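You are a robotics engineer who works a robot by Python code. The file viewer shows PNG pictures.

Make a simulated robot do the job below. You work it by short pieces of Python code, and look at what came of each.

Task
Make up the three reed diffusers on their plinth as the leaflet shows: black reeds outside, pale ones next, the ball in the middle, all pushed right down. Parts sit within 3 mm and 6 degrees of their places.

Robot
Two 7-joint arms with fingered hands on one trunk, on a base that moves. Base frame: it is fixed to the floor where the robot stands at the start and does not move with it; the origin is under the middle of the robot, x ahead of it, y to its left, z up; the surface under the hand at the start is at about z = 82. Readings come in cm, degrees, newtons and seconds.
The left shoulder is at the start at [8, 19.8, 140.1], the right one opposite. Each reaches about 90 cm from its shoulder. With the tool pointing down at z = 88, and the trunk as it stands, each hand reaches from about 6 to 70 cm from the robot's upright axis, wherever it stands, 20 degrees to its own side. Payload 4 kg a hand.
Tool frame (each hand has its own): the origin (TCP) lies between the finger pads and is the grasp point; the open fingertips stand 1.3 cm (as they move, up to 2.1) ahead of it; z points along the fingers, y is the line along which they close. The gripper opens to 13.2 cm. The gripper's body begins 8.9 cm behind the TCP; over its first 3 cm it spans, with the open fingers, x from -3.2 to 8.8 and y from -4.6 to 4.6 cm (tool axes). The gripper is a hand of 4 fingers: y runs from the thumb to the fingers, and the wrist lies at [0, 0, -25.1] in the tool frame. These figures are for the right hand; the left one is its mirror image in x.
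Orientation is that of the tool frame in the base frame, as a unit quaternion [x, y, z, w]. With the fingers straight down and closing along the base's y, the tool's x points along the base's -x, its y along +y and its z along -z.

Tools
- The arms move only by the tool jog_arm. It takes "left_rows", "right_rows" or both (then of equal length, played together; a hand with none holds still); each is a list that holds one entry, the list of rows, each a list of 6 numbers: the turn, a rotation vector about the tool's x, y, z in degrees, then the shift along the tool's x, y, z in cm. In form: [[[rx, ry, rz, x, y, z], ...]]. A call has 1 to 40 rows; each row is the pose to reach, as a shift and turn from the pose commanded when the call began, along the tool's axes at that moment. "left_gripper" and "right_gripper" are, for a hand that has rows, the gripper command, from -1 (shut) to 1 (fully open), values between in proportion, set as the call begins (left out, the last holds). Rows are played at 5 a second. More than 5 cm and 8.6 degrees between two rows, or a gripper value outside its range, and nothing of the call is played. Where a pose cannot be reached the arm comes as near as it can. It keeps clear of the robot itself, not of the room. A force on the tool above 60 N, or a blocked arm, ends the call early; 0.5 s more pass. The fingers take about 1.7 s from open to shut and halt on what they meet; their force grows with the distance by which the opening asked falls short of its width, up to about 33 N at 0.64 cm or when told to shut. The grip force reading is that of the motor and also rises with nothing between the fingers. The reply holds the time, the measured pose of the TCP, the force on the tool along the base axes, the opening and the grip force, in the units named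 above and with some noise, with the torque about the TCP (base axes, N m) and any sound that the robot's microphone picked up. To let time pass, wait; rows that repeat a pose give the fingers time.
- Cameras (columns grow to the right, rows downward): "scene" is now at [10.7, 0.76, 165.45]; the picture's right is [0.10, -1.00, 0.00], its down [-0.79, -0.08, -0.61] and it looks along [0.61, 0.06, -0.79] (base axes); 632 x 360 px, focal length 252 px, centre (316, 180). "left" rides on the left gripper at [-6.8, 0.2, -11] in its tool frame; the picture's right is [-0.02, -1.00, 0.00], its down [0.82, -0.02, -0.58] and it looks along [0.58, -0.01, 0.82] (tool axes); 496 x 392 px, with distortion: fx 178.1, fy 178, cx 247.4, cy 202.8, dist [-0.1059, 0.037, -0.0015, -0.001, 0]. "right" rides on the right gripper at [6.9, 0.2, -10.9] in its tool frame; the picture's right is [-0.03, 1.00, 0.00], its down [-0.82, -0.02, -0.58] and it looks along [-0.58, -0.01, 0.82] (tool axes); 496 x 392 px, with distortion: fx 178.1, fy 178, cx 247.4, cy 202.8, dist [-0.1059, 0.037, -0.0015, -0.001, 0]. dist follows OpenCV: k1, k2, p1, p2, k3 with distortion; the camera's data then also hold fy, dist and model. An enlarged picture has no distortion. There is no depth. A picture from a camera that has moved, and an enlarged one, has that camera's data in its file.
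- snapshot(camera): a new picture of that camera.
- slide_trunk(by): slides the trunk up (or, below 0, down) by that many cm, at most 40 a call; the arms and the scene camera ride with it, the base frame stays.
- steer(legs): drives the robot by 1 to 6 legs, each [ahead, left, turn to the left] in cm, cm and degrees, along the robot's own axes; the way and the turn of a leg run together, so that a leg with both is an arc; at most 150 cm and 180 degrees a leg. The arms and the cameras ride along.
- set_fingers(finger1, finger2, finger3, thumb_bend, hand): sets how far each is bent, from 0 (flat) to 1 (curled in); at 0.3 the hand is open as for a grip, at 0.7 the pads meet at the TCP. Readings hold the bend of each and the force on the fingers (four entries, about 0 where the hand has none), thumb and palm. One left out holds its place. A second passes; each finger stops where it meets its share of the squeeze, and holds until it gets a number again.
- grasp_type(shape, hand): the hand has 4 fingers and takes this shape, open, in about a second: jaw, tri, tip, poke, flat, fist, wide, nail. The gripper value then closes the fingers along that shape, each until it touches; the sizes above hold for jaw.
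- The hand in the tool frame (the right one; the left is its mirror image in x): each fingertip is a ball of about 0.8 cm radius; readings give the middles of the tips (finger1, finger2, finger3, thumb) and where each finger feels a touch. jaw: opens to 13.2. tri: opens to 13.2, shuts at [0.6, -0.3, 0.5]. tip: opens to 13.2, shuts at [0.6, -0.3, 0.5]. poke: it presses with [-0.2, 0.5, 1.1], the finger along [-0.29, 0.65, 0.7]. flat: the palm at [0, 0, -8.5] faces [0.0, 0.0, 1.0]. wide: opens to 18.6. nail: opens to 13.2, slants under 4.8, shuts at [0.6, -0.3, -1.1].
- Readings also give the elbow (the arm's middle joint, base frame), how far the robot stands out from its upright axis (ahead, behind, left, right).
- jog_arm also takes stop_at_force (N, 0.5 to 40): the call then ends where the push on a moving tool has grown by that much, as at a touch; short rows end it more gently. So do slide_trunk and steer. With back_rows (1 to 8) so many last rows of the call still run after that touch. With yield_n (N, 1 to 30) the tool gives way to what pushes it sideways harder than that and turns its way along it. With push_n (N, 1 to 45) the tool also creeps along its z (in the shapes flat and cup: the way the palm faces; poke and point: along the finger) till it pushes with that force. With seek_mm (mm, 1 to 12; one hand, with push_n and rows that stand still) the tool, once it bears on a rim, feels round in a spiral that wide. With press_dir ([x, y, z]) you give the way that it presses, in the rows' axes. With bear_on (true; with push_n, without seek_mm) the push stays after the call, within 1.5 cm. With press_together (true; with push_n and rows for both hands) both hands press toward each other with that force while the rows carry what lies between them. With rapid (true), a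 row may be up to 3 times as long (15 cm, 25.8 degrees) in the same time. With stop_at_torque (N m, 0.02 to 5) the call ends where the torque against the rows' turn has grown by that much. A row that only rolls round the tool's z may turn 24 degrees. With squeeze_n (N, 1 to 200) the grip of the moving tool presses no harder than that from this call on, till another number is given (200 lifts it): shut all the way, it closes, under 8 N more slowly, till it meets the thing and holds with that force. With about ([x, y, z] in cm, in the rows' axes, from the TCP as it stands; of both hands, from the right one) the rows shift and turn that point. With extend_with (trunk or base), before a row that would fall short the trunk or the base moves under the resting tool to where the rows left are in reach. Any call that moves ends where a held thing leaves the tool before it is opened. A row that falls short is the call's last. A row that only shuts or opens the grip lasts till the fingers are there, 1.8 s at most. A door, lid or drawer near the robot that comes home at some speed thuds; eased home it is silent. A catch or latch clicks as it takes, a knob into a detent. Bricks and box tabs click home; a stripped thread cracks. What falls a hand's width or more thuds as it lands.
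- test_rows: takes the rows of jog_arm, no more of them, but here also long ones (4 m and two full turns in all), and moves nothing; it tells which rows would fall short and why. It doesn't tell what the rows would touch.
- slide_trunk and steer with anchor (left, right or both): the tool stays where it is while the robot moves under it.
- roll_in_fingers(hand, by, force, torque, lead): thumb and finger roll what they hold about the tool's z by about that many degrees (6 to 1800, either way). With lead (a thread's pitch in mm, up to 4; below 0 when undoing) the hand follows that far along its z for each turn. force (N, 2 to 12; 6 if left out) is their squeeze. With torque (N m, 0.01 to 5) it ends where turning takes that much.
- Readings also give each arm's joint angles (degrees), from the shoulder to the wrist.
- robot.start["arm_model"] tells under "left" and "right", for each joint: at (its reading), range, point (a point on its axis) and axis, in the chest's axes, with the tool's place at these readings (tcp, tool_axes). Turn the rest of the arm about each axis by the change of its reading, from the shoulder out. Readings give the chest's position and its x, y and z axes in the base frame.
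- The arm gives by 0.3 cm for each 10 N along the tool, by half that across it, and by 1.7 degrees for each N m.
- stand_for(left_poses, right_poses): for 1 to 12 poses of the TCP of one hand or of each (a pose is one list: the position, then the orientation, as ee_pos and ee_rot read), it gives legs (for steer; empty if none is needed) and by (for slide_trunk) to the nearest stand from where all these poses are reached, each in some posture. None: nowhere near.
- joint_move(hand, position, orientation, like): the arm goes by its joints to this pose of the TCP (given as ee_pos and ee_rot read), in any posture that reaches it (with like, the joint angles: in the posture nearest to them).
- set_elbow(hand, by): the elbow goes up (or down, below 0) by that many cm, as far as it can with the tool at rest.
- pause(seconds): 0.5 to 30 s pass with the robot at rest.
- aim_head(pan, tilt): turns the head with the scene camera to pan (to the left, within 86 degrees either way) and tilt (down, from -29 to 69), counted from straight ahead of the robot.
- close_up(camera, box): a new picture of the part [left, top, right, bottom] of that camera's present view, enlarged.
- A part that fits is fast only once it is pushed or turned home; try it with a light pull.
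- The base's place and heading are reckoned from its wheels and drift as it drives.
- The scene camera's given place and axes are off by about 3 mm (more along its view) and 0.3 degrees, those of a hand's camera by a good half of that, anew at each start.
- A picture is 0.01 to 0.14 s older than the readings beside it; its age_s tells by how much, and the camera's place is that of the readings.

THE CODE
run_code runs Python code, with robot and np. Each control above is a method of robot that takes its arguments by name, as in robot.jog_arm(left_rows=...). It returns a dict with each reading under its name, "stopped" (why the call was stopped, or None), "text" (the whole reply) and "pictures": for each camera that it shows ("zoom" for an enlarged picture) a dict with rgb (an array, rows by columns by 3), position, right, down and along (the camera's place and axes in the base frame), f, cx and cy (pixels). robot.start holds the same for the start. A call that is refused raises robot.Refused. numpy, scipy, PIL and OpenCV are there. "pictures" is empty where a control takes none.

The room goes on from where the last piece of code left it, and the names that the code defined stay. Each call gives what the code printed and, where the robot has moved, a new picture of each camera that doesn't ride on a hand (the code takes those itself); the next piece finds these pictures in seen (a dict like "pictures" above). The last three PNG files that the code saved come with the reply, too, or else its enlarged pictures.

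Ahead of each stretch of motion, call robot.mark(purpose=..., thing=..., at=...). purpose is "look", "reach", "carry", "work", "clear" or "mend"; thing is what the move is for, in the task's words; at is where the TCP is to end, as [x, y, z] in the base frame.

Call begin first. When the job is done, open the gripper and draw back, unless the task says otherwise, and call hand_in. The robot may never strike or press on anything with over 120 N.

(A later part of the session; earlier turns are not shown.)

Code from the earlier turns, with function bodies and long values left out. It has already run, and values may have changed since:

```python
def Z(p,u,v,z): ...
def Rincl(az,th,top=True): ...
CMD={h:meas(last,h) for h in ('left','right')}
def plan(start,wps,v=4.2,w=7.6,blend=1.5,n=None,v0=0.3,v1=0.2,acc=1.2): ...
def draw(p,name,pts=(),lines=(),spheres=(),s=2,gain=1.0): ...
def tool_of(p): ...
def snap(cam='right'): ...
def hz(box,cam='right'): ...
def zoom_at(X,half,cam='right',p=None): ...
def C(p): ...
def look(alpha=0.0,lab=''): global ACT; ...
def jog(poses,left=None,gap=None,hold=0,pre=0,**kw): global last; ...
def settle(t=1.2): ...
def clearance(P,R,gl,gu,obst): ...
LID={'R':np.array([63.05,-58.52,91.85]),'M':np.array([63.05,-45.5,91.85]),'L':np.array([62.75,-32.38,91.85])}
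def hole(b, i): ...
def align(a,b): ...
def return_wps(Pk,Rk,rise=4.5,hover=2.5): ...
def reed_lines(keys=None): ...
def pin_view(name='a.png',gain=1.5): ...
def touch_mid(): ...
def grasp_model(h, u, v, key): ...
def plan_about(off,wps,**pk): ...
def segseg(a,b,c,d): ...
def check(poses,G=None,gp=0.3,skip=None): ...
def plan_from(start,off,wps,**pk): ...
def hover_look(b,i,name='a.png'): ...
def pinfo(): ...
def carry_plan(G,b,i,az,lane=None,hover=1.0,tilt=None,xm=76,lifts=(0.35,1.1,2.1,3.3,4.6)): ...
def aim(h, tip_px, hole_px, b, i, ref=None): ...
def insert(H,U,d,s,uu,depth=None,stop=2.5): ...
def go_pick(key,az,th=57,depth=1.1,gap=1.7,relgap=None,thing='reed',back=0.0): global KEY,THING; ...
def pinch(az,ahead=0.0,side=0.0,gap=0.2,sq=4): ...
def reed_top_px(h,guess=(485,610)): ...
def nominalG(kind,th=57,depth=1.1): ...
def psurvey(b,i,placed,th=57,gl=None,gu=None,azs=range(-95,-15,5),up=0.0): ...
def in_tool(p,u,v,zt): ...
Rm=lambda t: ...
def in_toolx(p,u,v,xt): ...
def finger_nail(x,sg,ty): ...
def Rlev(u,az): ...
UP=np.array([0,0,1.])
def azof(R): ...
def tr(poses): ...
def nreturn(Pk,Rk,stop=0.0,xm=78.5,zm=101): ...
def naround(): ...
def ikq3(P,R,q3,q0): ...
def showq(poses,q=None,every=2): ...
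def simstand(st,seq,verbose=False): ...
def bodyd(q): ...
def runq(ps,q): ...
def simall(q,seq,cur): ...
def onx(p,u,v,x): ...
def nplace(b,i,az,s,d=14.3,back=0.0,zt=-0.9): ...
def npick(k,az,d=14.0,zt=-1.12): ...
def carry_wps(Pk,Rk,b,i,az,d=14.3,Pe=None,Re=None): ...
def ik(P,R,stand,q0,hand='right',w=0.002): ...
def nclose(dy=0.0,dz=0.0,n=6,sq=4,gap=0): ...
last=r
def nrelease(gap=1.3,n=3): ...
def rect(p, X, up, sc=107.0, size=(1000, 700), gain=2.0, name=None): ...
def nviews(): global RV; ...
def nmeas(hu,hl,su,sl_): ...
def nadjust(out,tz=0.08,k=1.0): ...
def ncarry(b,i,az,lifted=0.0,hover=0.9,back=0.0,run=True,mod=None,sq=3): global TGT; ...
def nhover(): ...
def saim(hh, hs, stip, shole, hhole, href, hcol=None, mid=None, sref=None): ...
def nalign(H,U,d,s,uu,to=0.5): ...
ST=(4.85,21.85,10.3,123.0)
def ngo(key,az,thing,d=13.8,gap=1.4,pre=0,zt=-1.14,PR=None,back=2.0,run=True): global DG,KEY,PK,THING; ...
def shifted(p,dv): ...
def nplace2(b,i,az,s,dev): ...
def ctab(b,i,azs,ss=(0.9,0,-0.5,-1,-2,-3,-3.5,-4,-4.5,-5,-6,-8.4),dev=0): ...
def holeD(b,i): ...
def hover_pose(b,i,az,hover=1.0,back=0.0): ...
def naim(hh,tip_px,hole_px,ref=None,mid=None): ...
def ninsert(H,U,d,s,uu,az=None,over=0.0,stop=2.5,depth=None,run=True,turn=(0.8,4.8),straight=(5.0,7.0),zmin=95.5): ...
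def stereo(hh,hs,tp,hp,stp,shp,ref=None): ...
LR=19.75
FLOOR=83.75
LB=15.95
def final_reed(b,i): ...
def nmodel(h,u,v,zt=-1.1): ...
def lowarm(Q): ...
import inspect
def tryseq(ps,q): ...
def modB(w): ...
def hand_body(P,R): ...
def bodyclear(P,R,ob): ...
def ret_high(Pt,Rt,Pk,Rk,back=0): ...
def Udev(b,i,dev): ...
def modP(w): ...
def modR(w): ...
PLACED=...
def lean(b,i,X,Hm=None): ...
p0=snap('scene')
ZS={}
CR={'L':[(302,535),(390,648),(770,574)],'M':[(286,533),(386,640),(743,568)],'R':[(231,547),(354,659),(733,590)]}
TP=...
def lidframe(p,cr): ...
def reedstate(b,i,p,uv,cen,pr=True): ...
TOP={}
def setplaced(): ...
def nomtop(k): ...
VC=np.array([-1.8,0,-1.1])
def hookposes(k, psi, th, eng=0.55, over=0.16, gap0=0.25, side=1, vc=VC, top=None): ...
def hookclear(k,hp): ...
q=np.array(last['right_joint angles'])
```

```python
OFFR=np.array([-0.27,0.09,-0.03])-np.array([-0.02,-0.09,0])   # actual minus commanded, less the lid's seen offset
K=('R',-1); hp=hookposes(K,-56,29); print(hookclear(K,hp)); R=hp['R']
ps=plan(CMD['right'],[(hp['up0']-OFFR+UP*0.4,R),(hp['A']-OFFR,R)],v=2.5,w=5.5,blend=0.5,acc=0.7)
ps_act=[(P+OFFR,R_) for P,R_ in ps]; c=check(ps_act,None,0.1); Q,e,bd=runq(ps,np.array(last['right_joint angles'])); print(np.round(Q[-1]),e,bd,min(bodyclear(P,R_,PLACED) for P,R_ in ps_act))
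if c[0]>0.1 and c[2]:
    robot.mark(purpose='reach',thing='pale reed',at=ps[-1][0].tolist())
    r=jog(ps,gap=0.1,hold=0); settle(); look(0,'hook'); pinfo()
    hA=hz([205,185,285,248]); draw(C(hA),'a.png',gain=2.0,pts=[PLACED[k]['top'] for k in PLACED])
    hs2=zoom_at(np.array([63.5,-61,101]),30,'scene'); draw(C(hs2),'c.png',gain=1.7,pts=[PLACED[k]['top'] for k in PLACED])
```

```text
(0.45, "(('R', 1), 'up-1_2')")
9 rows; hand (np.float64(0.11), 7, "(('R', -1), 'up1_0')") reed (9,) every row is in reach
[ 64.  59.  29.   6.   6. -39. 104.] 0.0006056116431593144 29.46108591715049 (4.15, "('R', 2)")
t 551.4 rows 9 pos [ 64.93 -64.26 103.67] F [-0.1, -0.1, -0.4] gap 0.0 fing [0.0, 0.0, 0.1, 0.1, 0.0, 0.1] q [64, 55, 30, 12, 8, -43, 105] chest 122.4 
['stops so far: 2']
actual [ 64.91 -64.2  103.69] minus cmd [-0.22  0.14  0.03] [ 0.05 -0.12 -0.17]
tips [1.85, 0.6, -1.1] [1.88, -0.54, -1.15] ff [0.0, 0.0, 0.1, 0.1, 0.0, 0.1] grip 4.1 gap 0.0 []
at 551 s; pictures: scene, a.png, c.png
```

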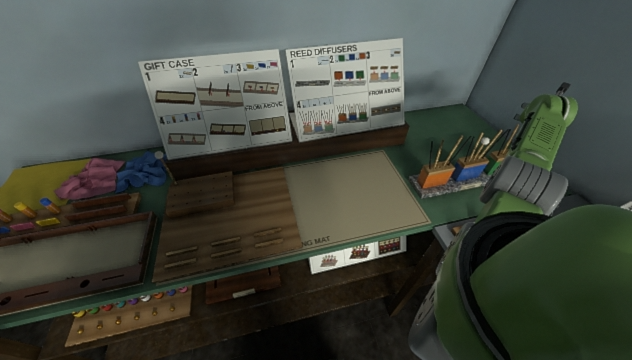

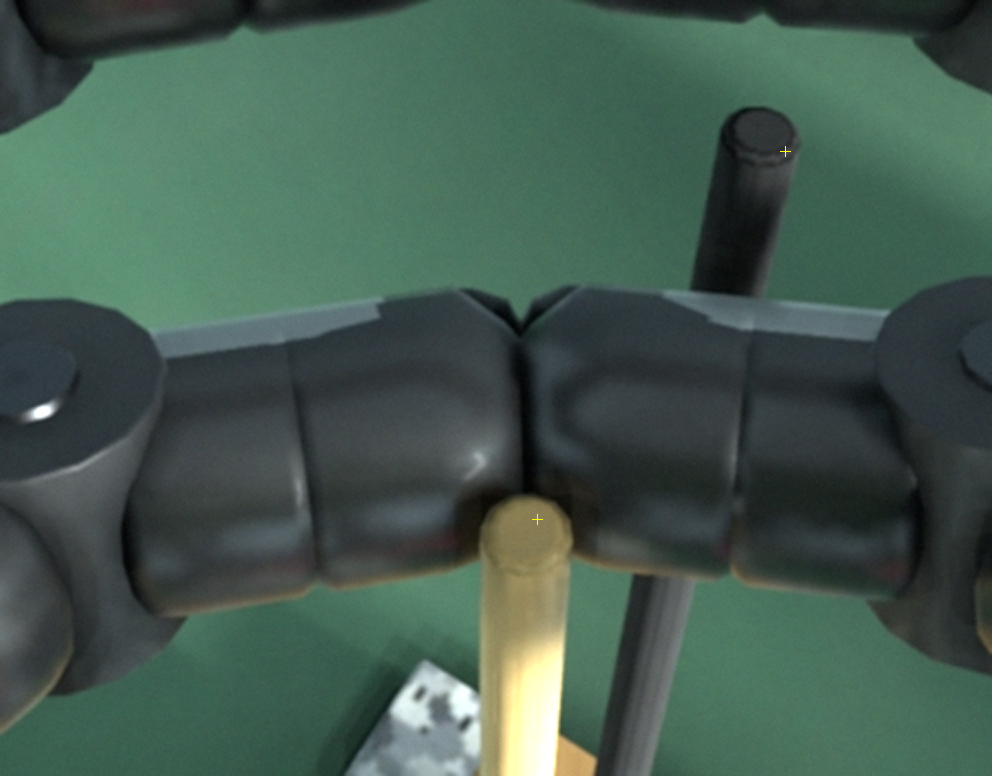

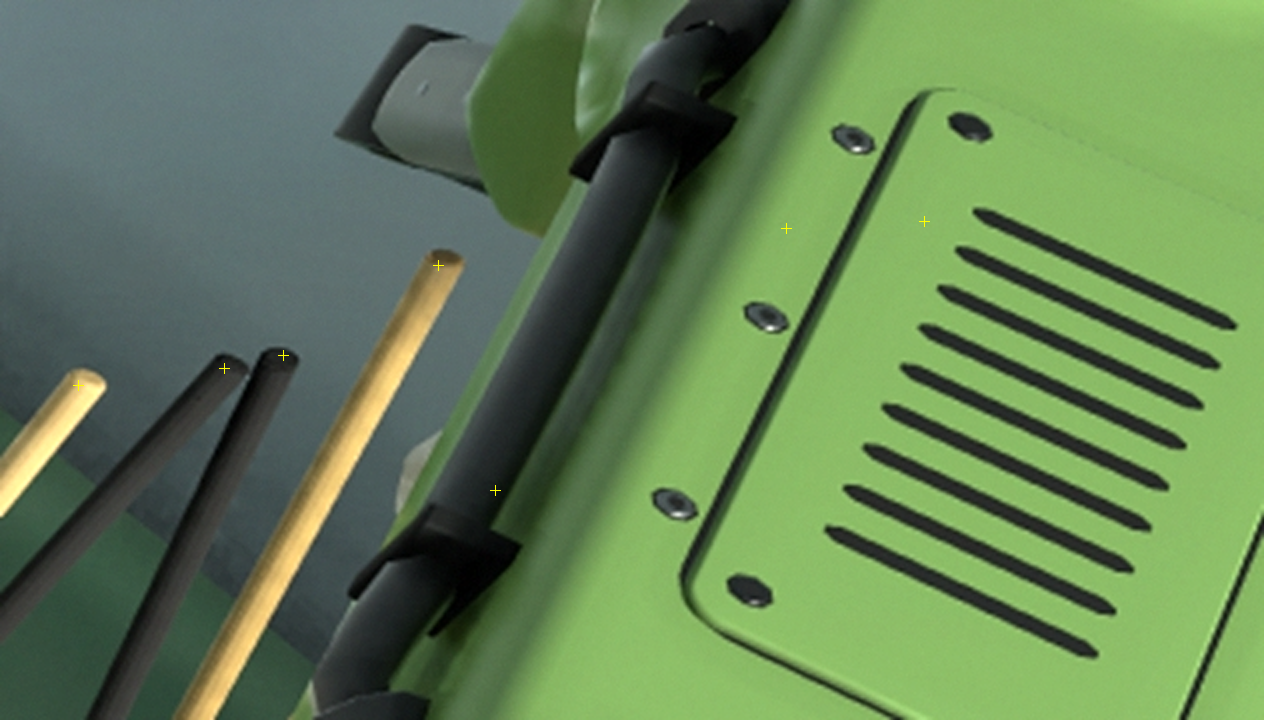

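```python
src=inspect.getsource(hookposes).replace('(0.66+g)','(0.88+g)'); exec(src)
OFFR=np.array([-0.22,0.12,0.0])-np.array([0.04,0.0,0])
hp=hookposes(K,-56,29,gap0=0.03); R=hp['R']; print(np.round(hp['A']-OFFR-CMD['right'][0],2),np.round(hp['B']-hp['A'],2),hookclear(K,hp))
def hookrun(hp,off):
    R=hp['R']; ps=plan(CMD['right'],[(hp['B']-off,R)],n=4)+[(hp['B']-off,R)]
    ps+=plan(ps[-1],[(hp['C']-off,R),(hp['up1']-off,R)],v=1.2,v0=0.2,v1=0.4,acc=0.4,blend=0.2); return ps
ps=hookrun(hp,OFFR); print(len(ps))
robot.mark(purpose='work',thing='pale reed',at=(hp['B']-OFFR).tolist())
r=jog(ps,stop_at_force=3); settle(); look(0,'up')
hA=hz([190,190,300,277]); draw(C(hA),'a.png',gain=1.8,pts=[PLACED[k]['top'] for k in PLACED]+[nomtop(K)])
```

```text
[ 0.01  0.06 -0.03] [-0.67  0.77  0.19] (0.48, "(('R', 1), 'up-1_2')")
9
t 553.9 rows 9 pos [ 64.71 -63.85 105.69] F [-0.1, -0.2, 0.4] gap 0.0 fing [0.0, 0.0, 0.0, 0.1, 0.0, 0.0] q [64, 54, 35, 12, 9, -47, 106] chest 122.4 
['stops so far: 2']
actual [ 64.58 -63.76 105.78] minus cmd [-0.21  0.2  -0.05] [-0.06 -0.13 -0.02]
at 554 s; pictures: scene, a.png
```

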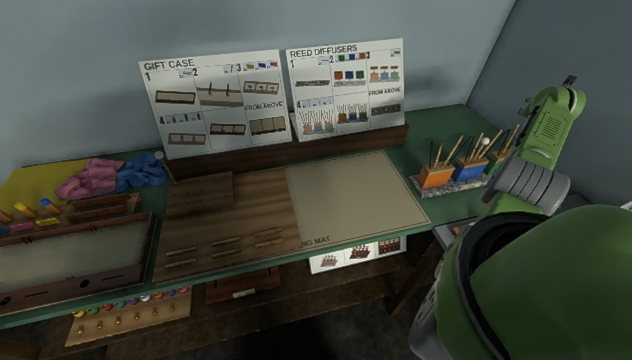

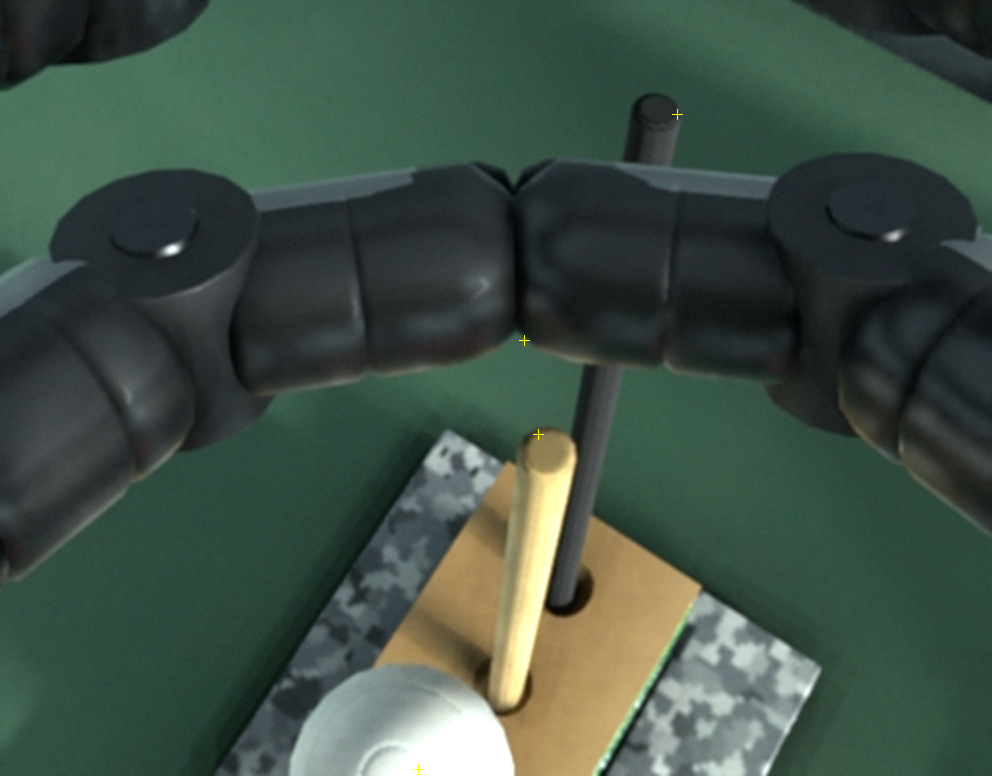

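```python
a=Z(C(hA),510,462,91.85); b_=Z(C(hA),701,586,91.85); print(a,b_,np.linalg.norm(a-b_))
cen=(a+b_)/2+np.array([0,4.59,0]); print(cen-LID['R'])
TOP[('R',-1)]=reedstate('R',-1,hA,(548,452),cen); TOP[('R',-2)]=reedstate('R',-2,hA,(655,109),cen); setplaced()
K=('R',-2)
for psi in (-55,-50,-45):
    row=[]
    for th in (14,20,26):
        hp=hookposes(K,psi,th,gap0=0.2); c=hookclear(K,hp); qq,e=ik(hp['A'],hp['R'],ST,np.array(last['right_joint angles'])); row.append((c[0],c[1][1:10],round(float(e),1),int(qq[3])))
    print('  ',psi,row)
```

```text
[ 64.62 -63.1   91.85] [ 61.08 -63.09  91.85] 3.5373048866687613
[ 0.05 -0.05  0.  ]
R -1 top [ 62.59 -61.17 103.44] angle off 1.3 foot off [ 0.11 -0.19] |0.21|
R -2 top [ 63.61 -64.72 102.87] angle off 4.6 foot off [-0.47  0.28] |0.55|
   -55 [(0.07, "('R', 1),", 0.0, 17), (0.42, "('R', 1),", 0.0, 15), (1.04, "('R', 1),", 0.0, 13)]
   -50 [(0.5, "('R', 1),", 0.0, 23), (0.77, "('R', 1),", 0.0, 18), (1.16, "('R', 1),", 0.0, 15)]
   -45 [(0.77, "('R', 1),", 0.0, 27), (0.95, "('R', 1),", 0.0, 21), (1.05, "('R', -1)", 0.0, 17)]
at 554 s; pictures: none, as the robot has not moved
```

```python
exec(src.replace('(0.88+g)','(1.04+g)'))
def hookall(K,psi,th,off,thing,over=0.12,via=(),gap0=0.2,run=True,side=1,pk={}):
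    hp=hookposes(K,psi,th,over=over,gap0=gap0,side=side); R=hp['R']; print('clear',hookclear(K,hp),'pull',np.round(hp['B']-hp['A'],2))
    kw=dict(v=2.8,w=6,blend=0.5,acc=0.7,v1=0.25); kw.update(pk)
    p1=plan(CMD['right'],list(via)+[(hp['up0']-off+UP*0.2,R),(hp['A']-off,R)],**kw)
    p2=plan(p1[-1],[(hp['B']-off,R)],n=4)+[(hp['B']-off,R)]
    p2+=plan(p2[-1],[(hp['C']-off,R),(hp['up1']-off,R)],v=1.2,v0=0.2,v1=0.4,acc=0.4,blend=0.2)
    own=PLACED.pop(K); c=check([(P+off,R_) for P,R_ in p1+p2],None,-0.3); PLACED[K]=own
    c1=min(clearance(P+off,R_,-0.4,-0.4,{K:own})[0] for P,R_ in p1)
    Q,e,bd=runq(p1+p2,np.array(last['right_joint angles'])); bc=min(bodyclear(P+off,R_,PLACED) for P,R_ in p1+p2); print('own',c1,np.round(Q[-1]),round(e,2),round(bd,1),bc,round(lowarm(Q).min(),1))
    if not run or c[0]<0.12 or not c[2] or c1<0.05 or bd<8 or bc[0]<0.5 or len(p1)>40: print('NOT RUN'); return
    robot.mark(purpose='reach',thing=thing,at=p1[-1][0].tolist()); r=jog(p1)
    if r['stopped']: return
    robot.mark(purpose='work',thing=thing,at=(hp['B']-off).tolist()); r=jog(p2,stop_at_force=3); settle(); look(0,'up')
    h=hz([180,190,320,301]); draw(C(h),'a.png',gain=1.8,pts=[PLACED[k]['top'] for k in PLACED if k!=K]+[nomtop(K)]); return h
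OFFR=np.array([-0.23,0.16,-0.02])-np.array([0.05,-0.05,0])
hA=hookall(('R',-2),-50,24,OFFR,'black reed')
```

```text
clear (1.07, "(('R', 1), 'up-1_2')") pull [-0.98  0.77  0.33]
15 rows; hand (np.float64(1.11), 9, "(('R', 1), 'up-1_2')") reed (9,) every row is in reach
own 0.21 [ 67.  64.  15.  17.  22. -36.  85.] 0.0 30.9 (3.87, "('R', 1)") 110.6
t 555.5 rows 6 pos [ 65.72 -66.97 103.16] F [-1.1, 0.0, 0.2] gap 0.0 fing [0.0, 0.0, 0.0, 0.0, 0.0, 0.0] q [67, 68, 10, 14, 22, -31, 83] chest 122.4 
['stops so far: 2']
t 557.9 rows 9 pos [ 64.96 -66.59 105.71] F [0.2, -0.4, -0.3] gap 0.0 fing [0.1, 0.0, 0.0, 0.1, 0.0, 0.0] q [68, 62, 21, 14, 22, -36, 86] chest 122.4 
['stops so far: 2']
actual [ 64.9  -66.56 105.79] minus cmd [-0.21  0.14  0.24] [0.17 0.14 0.07]
at 558 s; pictures: scene, a.png
```

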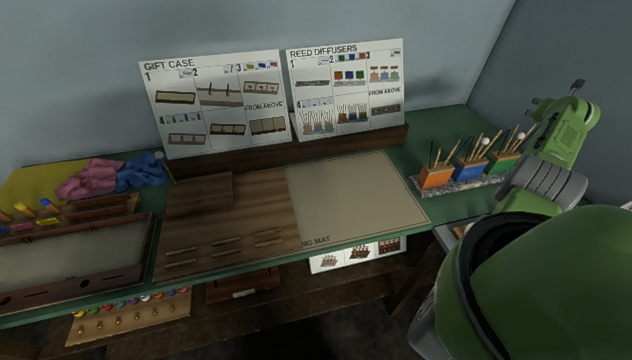

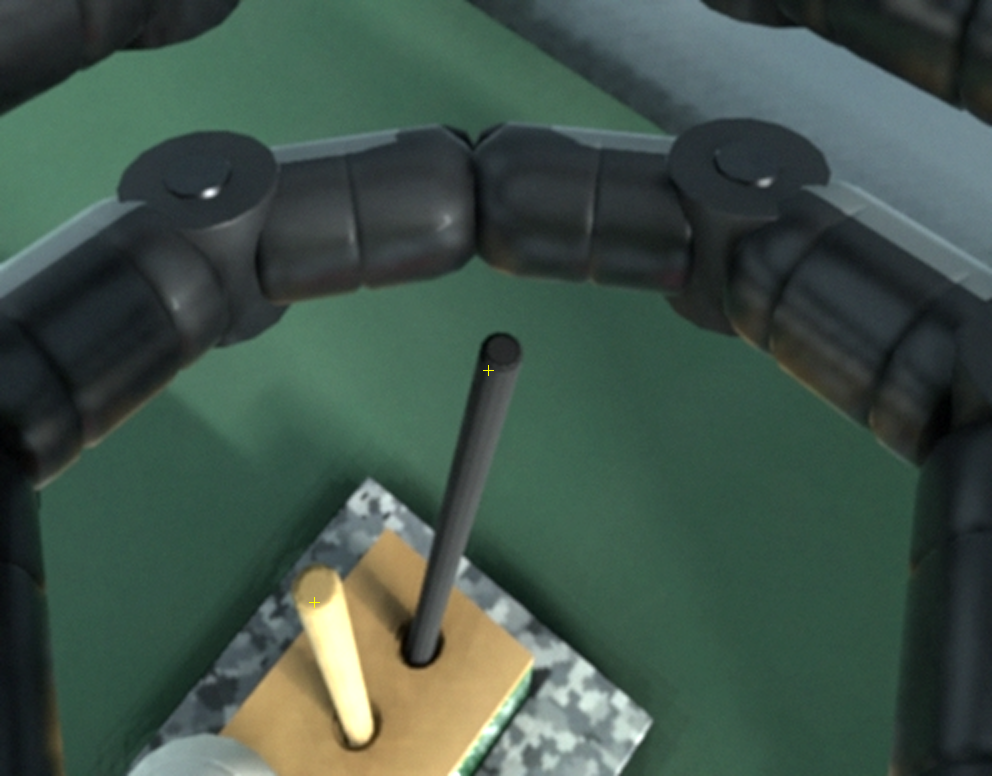

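```python
a=Z(C(hA),390,530,91.85); b_=Z(C(hA),533,655,91.85); print(a,b_,np.linalg.norm(a-b_))
cen=(a+b_)/2+np.array([0,4.59,0]); print(cen-LID['R'])
TOP[('R',-1)]=reedstate('R',-1,hA,(318,585),cen); TOP[('R',-2)]=reedstate('R',-2,hA,(501,351),cen); setplaced()
p0=snap('scene'); ZS['R']=zoom_at(LID['R']+np.array([0,1,5.6]),38,'scene',p=p0); draw(C(ZS['R']),'c.png',gain=1.5)
K=('R',1)
for psi in (-48,-43,-38,-33):
    row=[]
    for th in (24,30,36):
        hp=hookposes(K,psi,th,gap0=0.2); c=hookclear(K,hp); qq,e=ik(hp['A'],hp['R'],ST,np.array(last['right_joint angles'])); row.append((c[0],c[1][1:10],round(float(e),1),int(qq[3])))
    print('  ',psi,row)
```

```text
[ 64.61 -63.1   91.85] [ 61.1  -63.12  91.85] 3.5064397891385024
[ 0.06 -0.07  0.  ]
R -1 top [ 62.62 -61.23 103.43] angle off 1.0 foot off [ 0.09 -0.15] |0.17|
R -2 top [ 62.77 -64.33 103.07] angle off 0.6 foot off [0.02 0.01] |0.02|
   -48 [(0.77, "('M', -1)", 0.0, 30), (1.36, "('M', -1)", 0.0, 22), (1.43, "('R', 0),", 0.0, 13)]
   -43 [(0.68, "('M', -1)", 0.0, 30), (1.09, "('M', -2)", 0.0, 22), (1.23, "('R', 2),", 0.0, 12)]
   -38 [(0.61, "('M', -2)", 0.0, 31), (0.81, "('M', -2)", 0.0, 22), (0.99, "('R', 2),", 0.0, 13)]
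   -33 [(0.34, "('M', -2)", 0.0, 31), (0.53, "('M', -2)", 0.0, 23), (0.73, "('M', -2)", 0.0, 13)]
at 558 s; pictures: c.png
```

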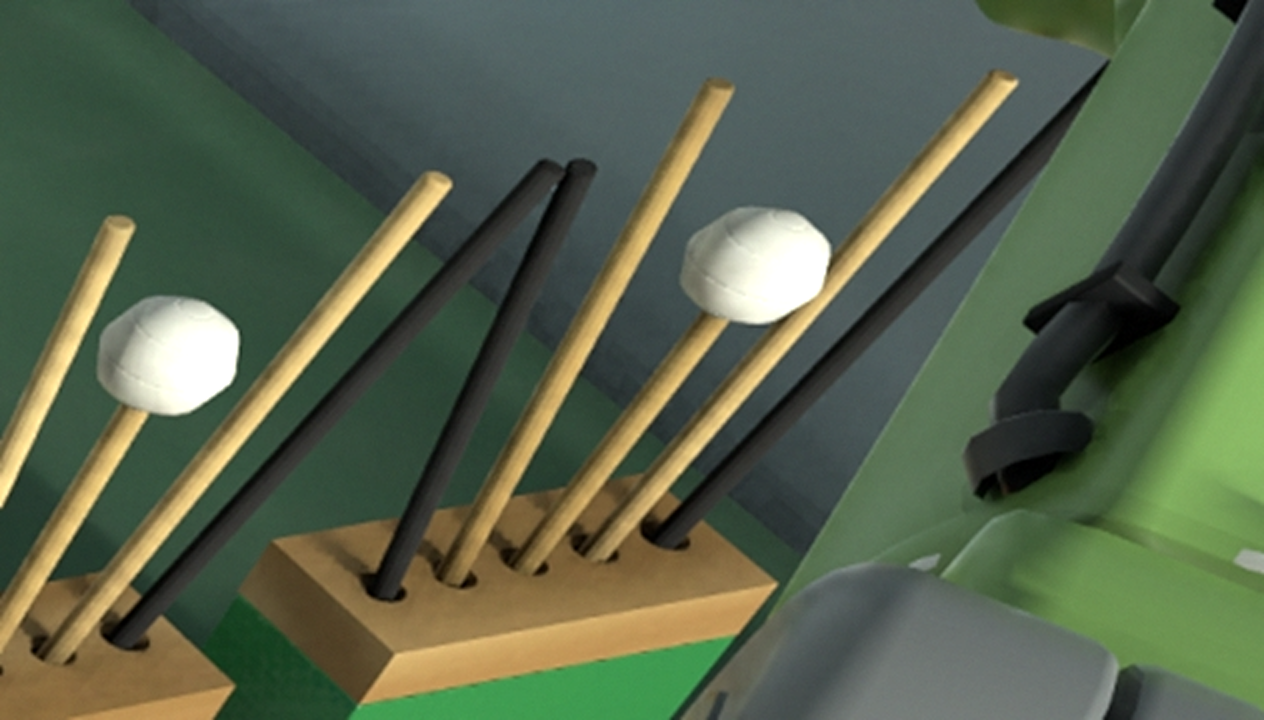

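```python
cen=lidframe(ZS['R'],[(273,541),(397,653),(777,583)])
for i,uv in {2:(581,166),1:(718,85),0:(756,265),-1:(1002,77)}.items():
    X=reedstate('R',i,ZS['R'],uv,cen)
    if i>=0: TOP[('R',i)]=X
setplaced()
OFFR=np.array([-0.23,0.14,0.05])-np.array([0.06,-0.06,0])
hA=hookall(('R',1),-38,30,OFFR,'pale reed',over=0.1)
```

```text
lid [ 62.94 -58.75  91.85] size 3.54 9.16 az 89.9
R 2 top [ 62.6  -52.22 102.92] angle off 2.6 foot off [ 0.11 -0.25] |0.28|
R 1 top [ 63.64 -55.83 103.41] angle off 3.9 foot off [-0.44  0.22] |0.49|
R 0 top [ 62.47 -58.26  99.7 ] angle off 2.1 foot off [ 0.18 -0.11] |0.21|
R -1 top [ 62.59 -61.18 103.44] angle off 1.3 foot off [ 0.11 -0.17] |0.20|
clear (0.84, "(('M', -2), 'up-1_1')") pull [-1.05  0.38  0.05]
17 rows; hand (np.float64(0.45), 3, "(('R', -1), 'up1_0')") reed (9,) every row is in reach
own 0.3 [ 66.  41.  46.  20.  36. -59.  83.] 0.0 27.1 (5.07, "('M', -1)") 110.8
t 559.9 rows 8 pos [ 66.05 -57.89 103.87] F [-0.9, -0.3, -0.1] gap 0.0 fing [0.0, 0.0, 0.0, 0.1, 0.0, 0.1] q [66, 40, 46, 19, 36, -56, 82] chest 122.4 
['stops so far: 2']
t 562.3 rows 9 pos [ 65.5  -57.84 105.93] F [-0.4, 0.3, 0.6] gap 0.0 fing [0.0, 0.1, 0.0, 0.1, 0.1, 0.0] q [66, 40, 49, 19, 36, -59, 83] chest 122.4 
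['stops so far: 2']
actual [ 65.45 -57.93 105.79] minus cmd [-0.26  0.01 -0.18] [ 0.05  0.05 -0.2 ]
at 562 s; pictures: scene, a.png
```

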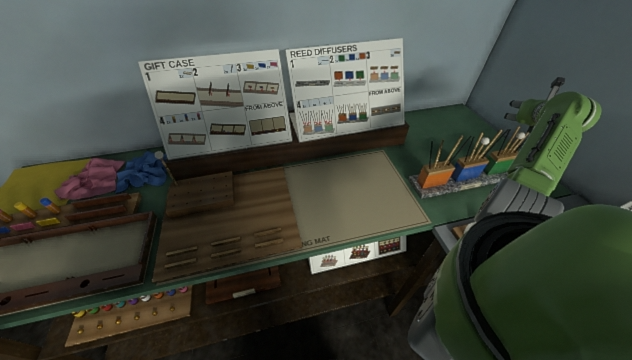

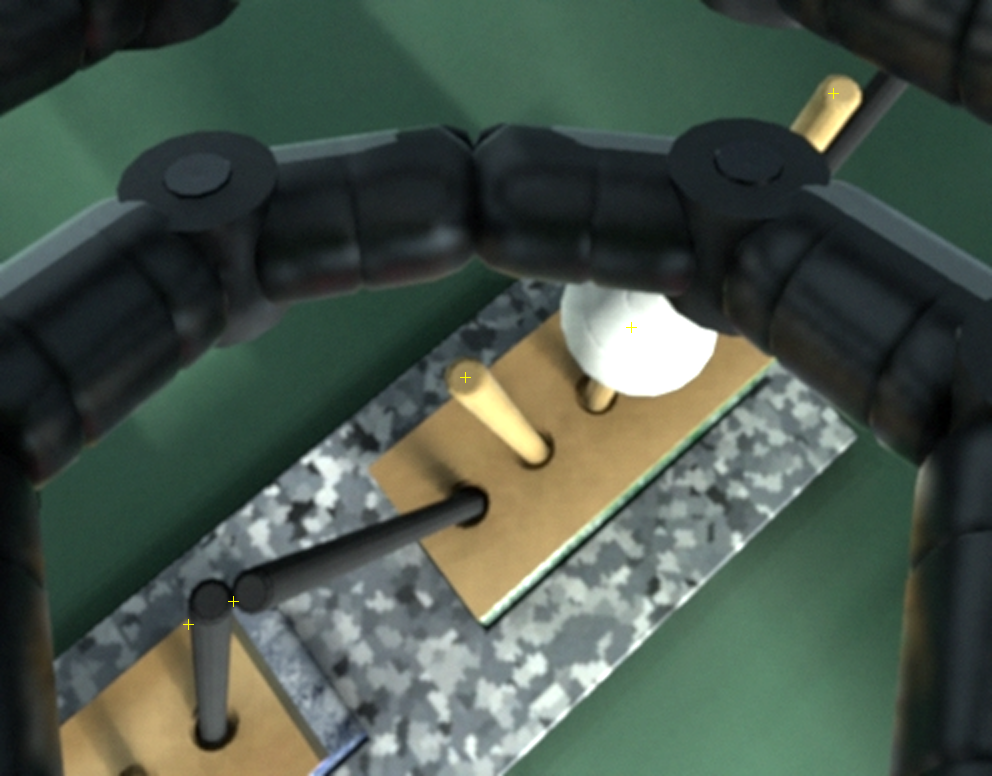

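```python
a=Z(C(hA),370,469,91.85); b_=Z(C(hA),482,622,91.85); print(a,b_,np.linalg.norm(a-b_))
cen=(a+b_)/2-np.array([0,4.59,0]); print(cen-LID['R'])
for i,uv in {2:(254,590),1:(467,379),0:(639,322),-1:(839,95)}.items(): X=reedstate('R',i,hA,uv,cen); TOP[('R',i)]=X
c_=Z(C(hA),325,757,91.85); cenM=c_+np.array([1.77-0.05,4.59+0.02,0]); print(cenM-LID['M'], Z(C(hA),215,727,91.85)+np.array([0,3.44,0])-LID['M'])
X=reedstate('M',-2,hA,(211,599),cenM); TOP[('M',-2)]=X; setplaced()
hB=hz([195,255,265,310]); draw(C(hB),'a.png',gain=2.0)
p0=snap('scene'); ZS['M']=zoom_at(LID['M']+np.array([0,-2,5.6]),42,'scene',p=p0); draw(C(ZS['M']),'c.png',gain=1.5)
```

```text
[ 64.57 -54.12  91.85] [ 60.97 -54.09  91.85] 3.600913821280583
[-0.03 -0.24  0.  ]
R 2 top [ 62.59 -52.2  102.92] angle off 2.6 foot off [ 0.12 -0.26] |0.28|
R 1 top [ 62.8  -55.35 103.38] angle off 0.8 foot off [-0.   -0.05] |0.05|
R 0 top [ 62.49 -58.16  99.69] angle off 2.5 foot off [ 0.18 -0.17] |0.25|
R -1 top [ 62.58 -61.01 103.46] angle off 1.9 foot off [ 0.11 -0.28] |0.30|
[ 0.06 -0.31  0.  ] [ 0.02 -0.18  0.  ]
M -2 top [ 62.72 -51.72 102.94] angle off 2.3 foot off [0.02 0.24] |0.24|
at 562 s; pictures: a.png, c.png
```

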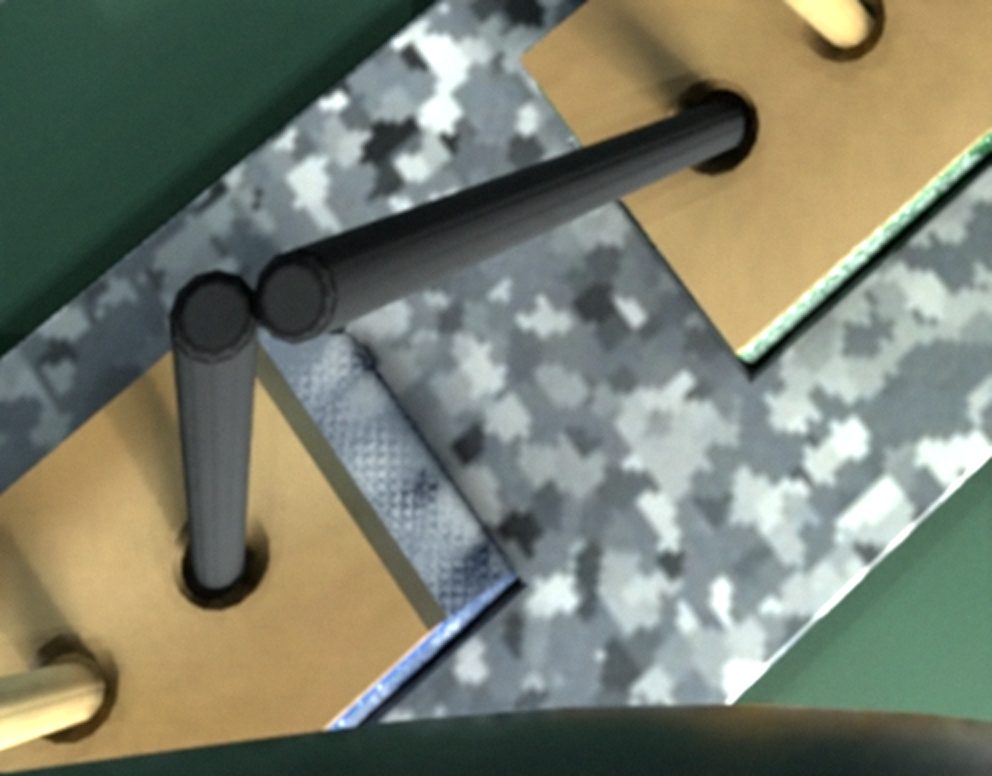

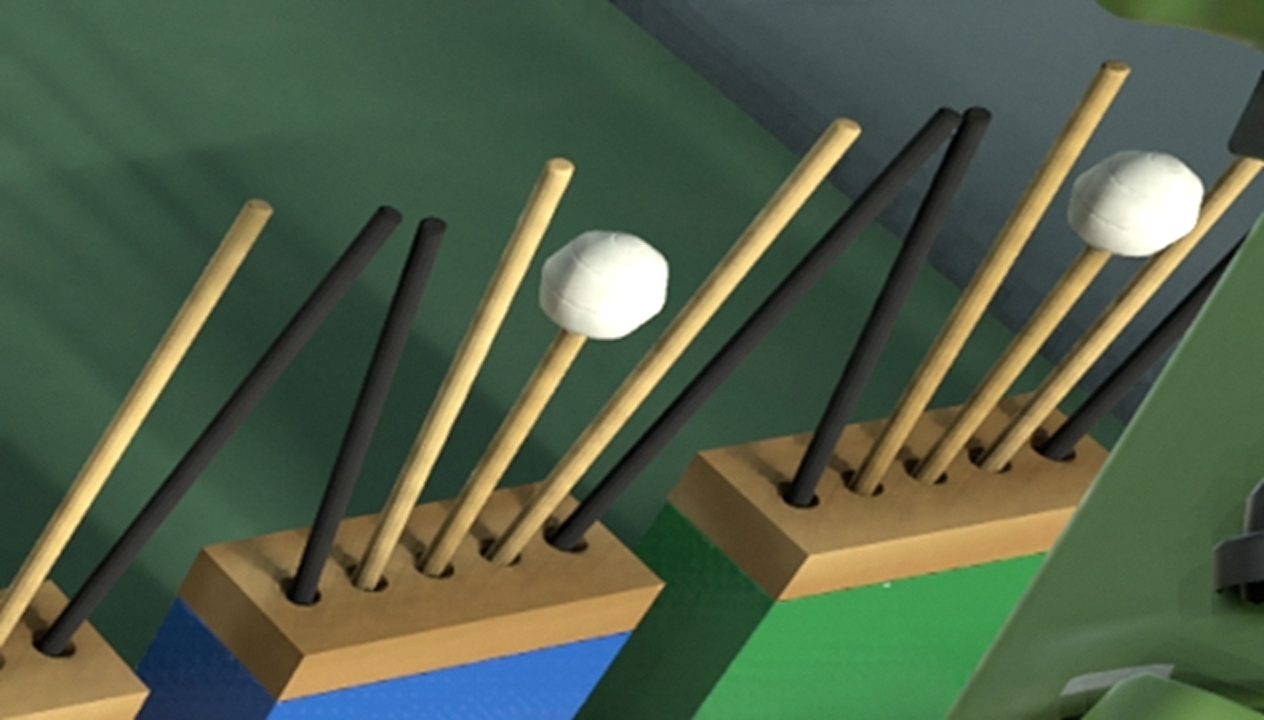

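```python
def wedge_pose(ka,kb,psi,th,z):
    M=(nomtop(ka)+nomtop(kb))/2; R=Rincl(psi,th,True); return np.r_[M[:2],z]-R@VC,R
for psi in (-84,-78):
  for th in (30,33,36,39):
    ob={k:v for k,v in PLACED.items() if k not in (('R',2),('M',-2))}
    row=[]
    for z in (104.8,103.5,102.5,101.5,100.8,100.2):
        P,R=wedge_pose(('R',2),('M',-2),psi,th,z); c1=clearance(P,R,2.2,2.2,PLACED); c2=clearance(P,R,-0.45,-0.45,ob); row.append((float(c1[0]),float(c2[0])))
    qq,e=ik(P,R,ST,np.array(last['right_joint angles']))
    print(psi,th,row,c1[1:],c2[1:],bodyclear(P,R,PLACED),np.round(qq).astype(int),round(e,2))
```

```text
-84 30 [(1.48, 2.58), (0.75, 2.27), (0.66, 1.68), (0.72, 0.95), (0.78, 0.61), (0.3, 0.3)] (('M', 1), 'palm') (('M', 1), 'palm') (0.32, "('M', 1)") [ 49  36  39  31 -22 -75 160] 0.0
-84 33 [(1.48, 2.58), (0.75, 2.28), (0.66, 1.51), (0.72, 0.77), (0.78, 0.43), (0.83, 0.38)] (('M', 1), 'palm') (('R', 1), 'lo1_0') (0.81, "('M', 1)") [ 50  38  40  28 -19 -77 160] 0.0
-84 36 [(1.48, 2.58), (0.75, 2.23), (0.66, 1.34), (0.72, 0.58), (0.78, 0.26), (0.84, 0.24)] (('R', 2), 'up1_0') (('R', 1), 'lo1_0') (1.32, "('M', 1)") [ 50  40  40  25 -16 -78 159] 0.0
-84 39 [(1.48, 2.58), (0.75, 2.07), (0.66, 1.17), (0.72, 0.39), (0.78, 0.09), (0.84, 0.11)] (('R', 2), 'up1_0') (('R', 1), 'lo1_0') (1.83, "('M', 1)") [ 51  43  40  22 -13 -80 159] 0.0
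-78 30 [(1.47, 2.5), (0.72, 2.17), (0.63, 1.64), (0.66, 0.9), (0.7, 0.55), (0.3, 0.3)] (('M', 1), 'palm') (('M', 1), 'palm') (0.61, "('M', 1)") [ 51  31  44  33 -18 -71 151] 0.0
-78 33 [(1.47, 2.5), (0.72, 2.18), (0.63, 1.47), (0.66, 0.71), (0.7, 0.36), (0.75, 0.31)] (('R', 2), 'up1_0') (('R', 1), 'lo1_0') (1.07, "('M', 1)") [ 51  33  45  30 -15 -73 151] 0.0
-78 36 [(1.47, 2.51), (0.72, 2.18), (0.63, 1.3), (0.66, 0.52), (0.69, 0.19), (0.67, 0.16)] (('R', 1), 'lo1_0') (('R', 1), 'lo1_0') (1.54, "('M', 1)") [ 52  36  45  27 -12 -75 150] 0.0
-78 39 [(1.47, 2.51), (0.72, 2.04), (0.63, 1.13), (0.66, 0.34), (0.57, 0.01), (0.58, 0.03)] (('R', 1), 'lo1_0') (('R', 1), 'lo1_0') (2.03, "('M', 1)") [ 52  38  45  23  -9 -77 150] 0.0
at 562 s; pictures: none, as the robot has not moved
```

```python
OFFR=np.array([-0.23,0.1,0.0])-np.array([0.0,-0.2,0])
P,R=wedge_pose(('R',2),('M',-2),-82,33,104.6)
ps=plan(CMD['right'],[(P-OFFR+UP*0.9,Rincl(-76,33)),(P-OFFR,R)],v=3,w=7,blend=0.6,acc=1.0)
c=check([(a+OFFR,b_) for a,b_ in ps],None,0.1); c2=check([(a+OFFR,b_) for a,b_ in ps],None,2.2); Q,e,bd=runq(ps,np.array(last['right_joint angles'])); print(np.round(Q[-1]),e,bd,min(bodyclear(a+OFFR,b_,PLACED) for a,b_ in ps))
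if min(c[0],c2[0])>0.2 and c[2]:
    robot.mark(purpose='reach',thing='black reeds',at=ps[-1][0].tolist())
    r=jog(ps,gap=2.2); settle(); look(0,'above'); pinfo()
    hA=hz([195,195,305,282]); draw(C(hA),'a.png',gain=2.0,pts=[PLACED[k]['top'] for k in PLACED])
```

```text
10 rows; hand (np.float64(0.71), 2, "(('R', 1), 'up1_0')") reed (9,) every row is in reach
10 rows; hand (np.float64(1.01), 3, "(('R', 1), 'up1_0')") reed (9,) every row is in reach
[ 50.  40.  49.  19. -17. -76. 156.] 0.0004161381570492354 26.13048277881036 (5.21, "('M', 1)")
t 565.2 rows 10 pos [ 62.97 -54.03 105.4 ] F [-0.7, 0.1, -0.4] gap 2.1 fing [0.1, 0.0, 0.0, 0.0, 0.1, 0.0] q [50, 39, 52, 17, -17, -77, 156] chest 122.42 
['stops so far: 2']
actual [ 62.91 -54.13 105.52] minus cmd [-0.36  0.03  0.01] [-0.03 -0.08 -0.21]
tips [1.76, 1.94, -0.95] [1.88, -1.84, -1.06] ff [0.1, 0.0, 0.0, 0.0, 0.1, 0.0] grip 0.0 gap 2.1 []
at 565 s; pictures: scene, a.png
```

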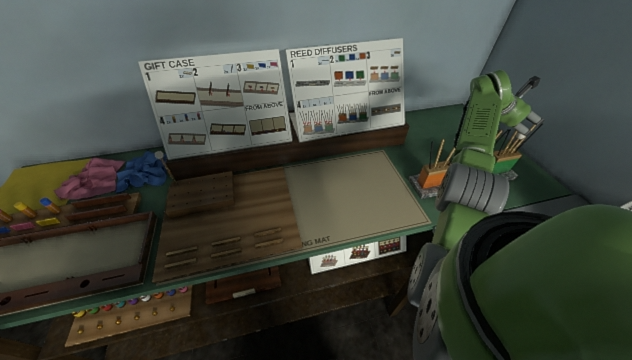

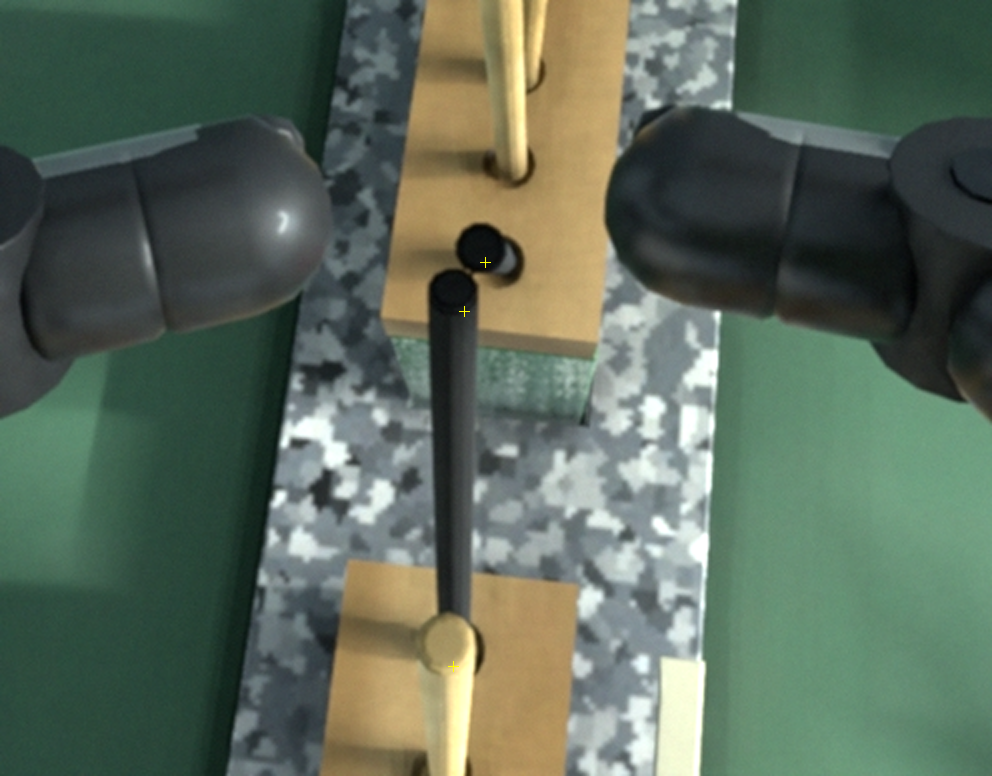

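```python
zz=lambda u,v:Z(C(hA),u,v,91.85)
a,b_,c_,d_=zz(385,319),zz(599,342),zz(348,560),zz(579,584); print(a,b_,c_,d_)
cenR=(a+b_)/2-np.array([0,4.59,0]); cenM=(c_+d_)/2+np.array([-0.06,4.59,0]); print(cenR-LID['R'],cenM-LID['M'])
reedstate('R',2,hA,(481,247),cenR); reedstate('M',-2,hA,(454,290),cenM); reedstate('M',-1,hA,(447,642),cenM)
Mid=(nomtop(('R',2))+cenR-LID['R']+nomtop(('M',-2))+cenM-LID['M'])/2
Pa,Ra=tool_of(hA); Vn=Pa+Ra@VC; print('mid',Mid,'V now',Vn,'tops',Z(C(hA),481,247,102.93),Z(C(hA),454,290,102.93))
```

```text
[ 64.59 -53.96  91.85] [ 61.07 -53.98  91.85] [ 64.63 -50.15  91.85] [ 61.05 -50.22  91.85]
[ 0.03 -0.11  0.  ] [ 0.08 -0.09  0.  ]
R 2 top [ 62.61 -52.24 102.94] angle off 2.4 foot off [ 0.11 -0.23] |0.26|
M -2 top [ 62.76 -51.83 102.89] angle off 2.9 foot off [-0.01  0.32] |0.32|
M -1 top [ 62.43 -48.8  103.34] angle off 2.2 foot off [0.16 0.17] |0.23|
mid [ 62.83 -52.07 103.07] V now [ 62.65 -52.25 104.61] tops [ 62.64 -52.35 102.93] [ 62.84 -51.92 102.93]
at 565 s; pictures: none, as the robot has not moved
```

```python
Pt,Rt=CMD['right']; P1=Pt+np.array([0.14,0.15,0]); Pd=P1-UP*4.2
ps=plan(CMD['right'],[(P1-UP*0.6,Rt),(Pd,Rt)],v=1.5,acc=0.5,blend=0.3)
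robot.mark(purpose='reach',thing='black reeds',at=Pd.tolist())
r=jog(ps)
robot.mark(purpose='work',thing='black reeds',at=(P1+UP*0.3).tolist())
ps=plan(CMD['right'],[(P1-UP*0.6,Rt),(P1+UP*0.3,Rt)],v=0.4,v0=0.2,v1=0.3,acc=0.3,blend=0.2)
r=jog(ps,gap=0.1,pre=4); settle(); look(0,'up'); pinfo()
hA=hz([195,175,305,282]); draw(C(hA),'a.png',gain=2.0,pts=[nomtop(k) for k in PLACED])
```

```text
t 566.7 rows 6 pos [ 63.28 -53.96 101.42] F [-0.6, 0.2, 0.0] gap 2.1 fing [0.1, 0.0, 0.1, 0.1, 0.0, 0.0] q [50, 36, 50, 18, -20, -73, 158] chest 122.42 
['stops so far: 2']
t 571.0 rows 16 pos [ 63.14 -53.9  105.75] F [0.0, 0.5, 0.6] gap 0.0 fing [0.0, 0.0, 0.0, 0.0, 0.1, 0.0] q [50, 39, 52, 18, -17, -77, 156] chest 122.42 
['stops so far: 2']
actual [ 63.06 -53.98 105.76] minus cmd [-0.35  0.03 -0.05] [-0.16 -0.15 -0.12]
tips [1.81, 0.51, -1.13] [1.86, -0.83, -1.12] ff [0.0, 0.0, 0.0, 0.0, 0.1, 0.0] grip 4.0 gap 0.0 []
at 571 s; pictures: scene, a.png
```

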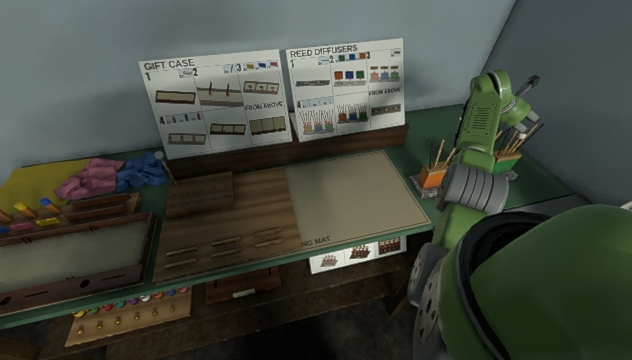

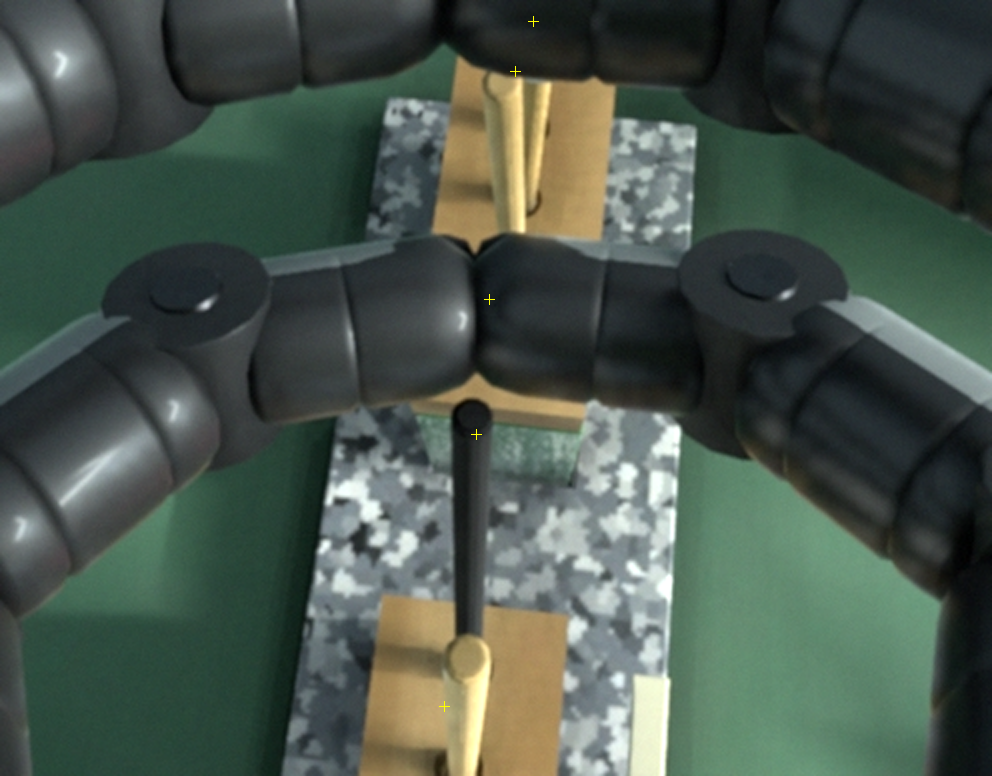

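```python
c_,d_=zz(383,596),zz(567,616); cenM=(c_+d_)/2+np.array([-0.06,4.59,0]); print(cenM-LID['M'])
TOP[('M',-2)]=reedstate('M',-2,hA,(471,416),cenM); TOP[('M',-1)]=reedstate('M',-1,hA,(467,657),cenM); TOP[('R',2)]=nomtop(('R',2))+np.array([0,0.2,0]); setplaced()
OFFR=np.array([-0.35,0.05,0.0])-np.array([0.05,-0.06,0])
P,R=wedge_pose(('M',2),('L',-2),-82,33,104.6); P=P+np.array([0,-0.15,0])
Pt,Rt=CMD['right']
ps=plan(CMD['right'],[(Pt+np.array([0,2,0.5]),R),(P-OFFR+np.array([0,-2,0.6]),R),(P-OFFR,R)],v=3.2,w=7,blend=0.6,acc=1.0)
c=check([(a+OFFR,b_) for a,b_ in ps],None,0.1); c2=check([(a+OFFR,b_) for a,b_ in ps],None,2.2); Q,e,bd=runq(ps,np.array(last['right_joint angles'])); print(np.round(Q[-1]),e,bd,min(bodyclear(a+OFFR,b_,PLACED) for a,b_ in ps))
if min(c[0],c2[0])>0.2 and c[2]:
    robot.mark(purpose='reach',thing='black reeds',at=ps[-1][0].tolist())
    r=jog(ps,gap=2.2); settle(); look(0,'above'); pinfo()
    hA=hz([195,195,305,282]); draw(C(hA),'a.png',gain=2.0,pts=[nomtop(k) for k in PLACED])
    hB=hz([215,110,295,200]); draw(C(hB),'b.png',gain=1.8,pts=[nomtop(k) for k in PLACED])
```

```text
[ 0.15 -0.06  0.  ]
M -2 top [ 62.69 -51.33 103.09] angle off 0.4 foot off [ 0.04 -0.02] |0.04|
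M -1 top [ 62.41 -48.8  103.34] angle off 2.2 foot off [0.17 0.16] |0.23|
8 rows; hand (np.float64(0.72), 7, "(('M', 2), 'up1_0')") reed (9,) every row is in reach
8 rows; hand (np.float64(1.18), 7, "(('M', 2), 'up1_0')") reed (9,) every row is in reach
[ 39.  15.  72.  28. -16. -92. 166.] 0.00018135561865039175 21.684177678709656 (5.25, "('L', 1)")
t 573.6 rows 8 pos [ 63.07 -41.06 105.53] F [0.4, -0.1, 0.2] gap 2.11 fing [0.0, 0.0, 0.0, 0.0, 0.0, 0.1] q [39, 14, 73, 29, -16, -93, 165] chest 122.33 
['stops so far: 2']
actual [ 63.07 -41.11 105.34] minus cmd [-0.21  0.02 -0.17] [-0.14 -0.11 -0.13]
tips [1.78, 1.87, -1.03] [1.95, -1.87, -1.03] ff [0.0, 0.0, 0.0, 0.0, 0.0, 0.1] grip 0.0 gap 2.11 []
at 574 s; pictures: scene, a.png, b.png
```

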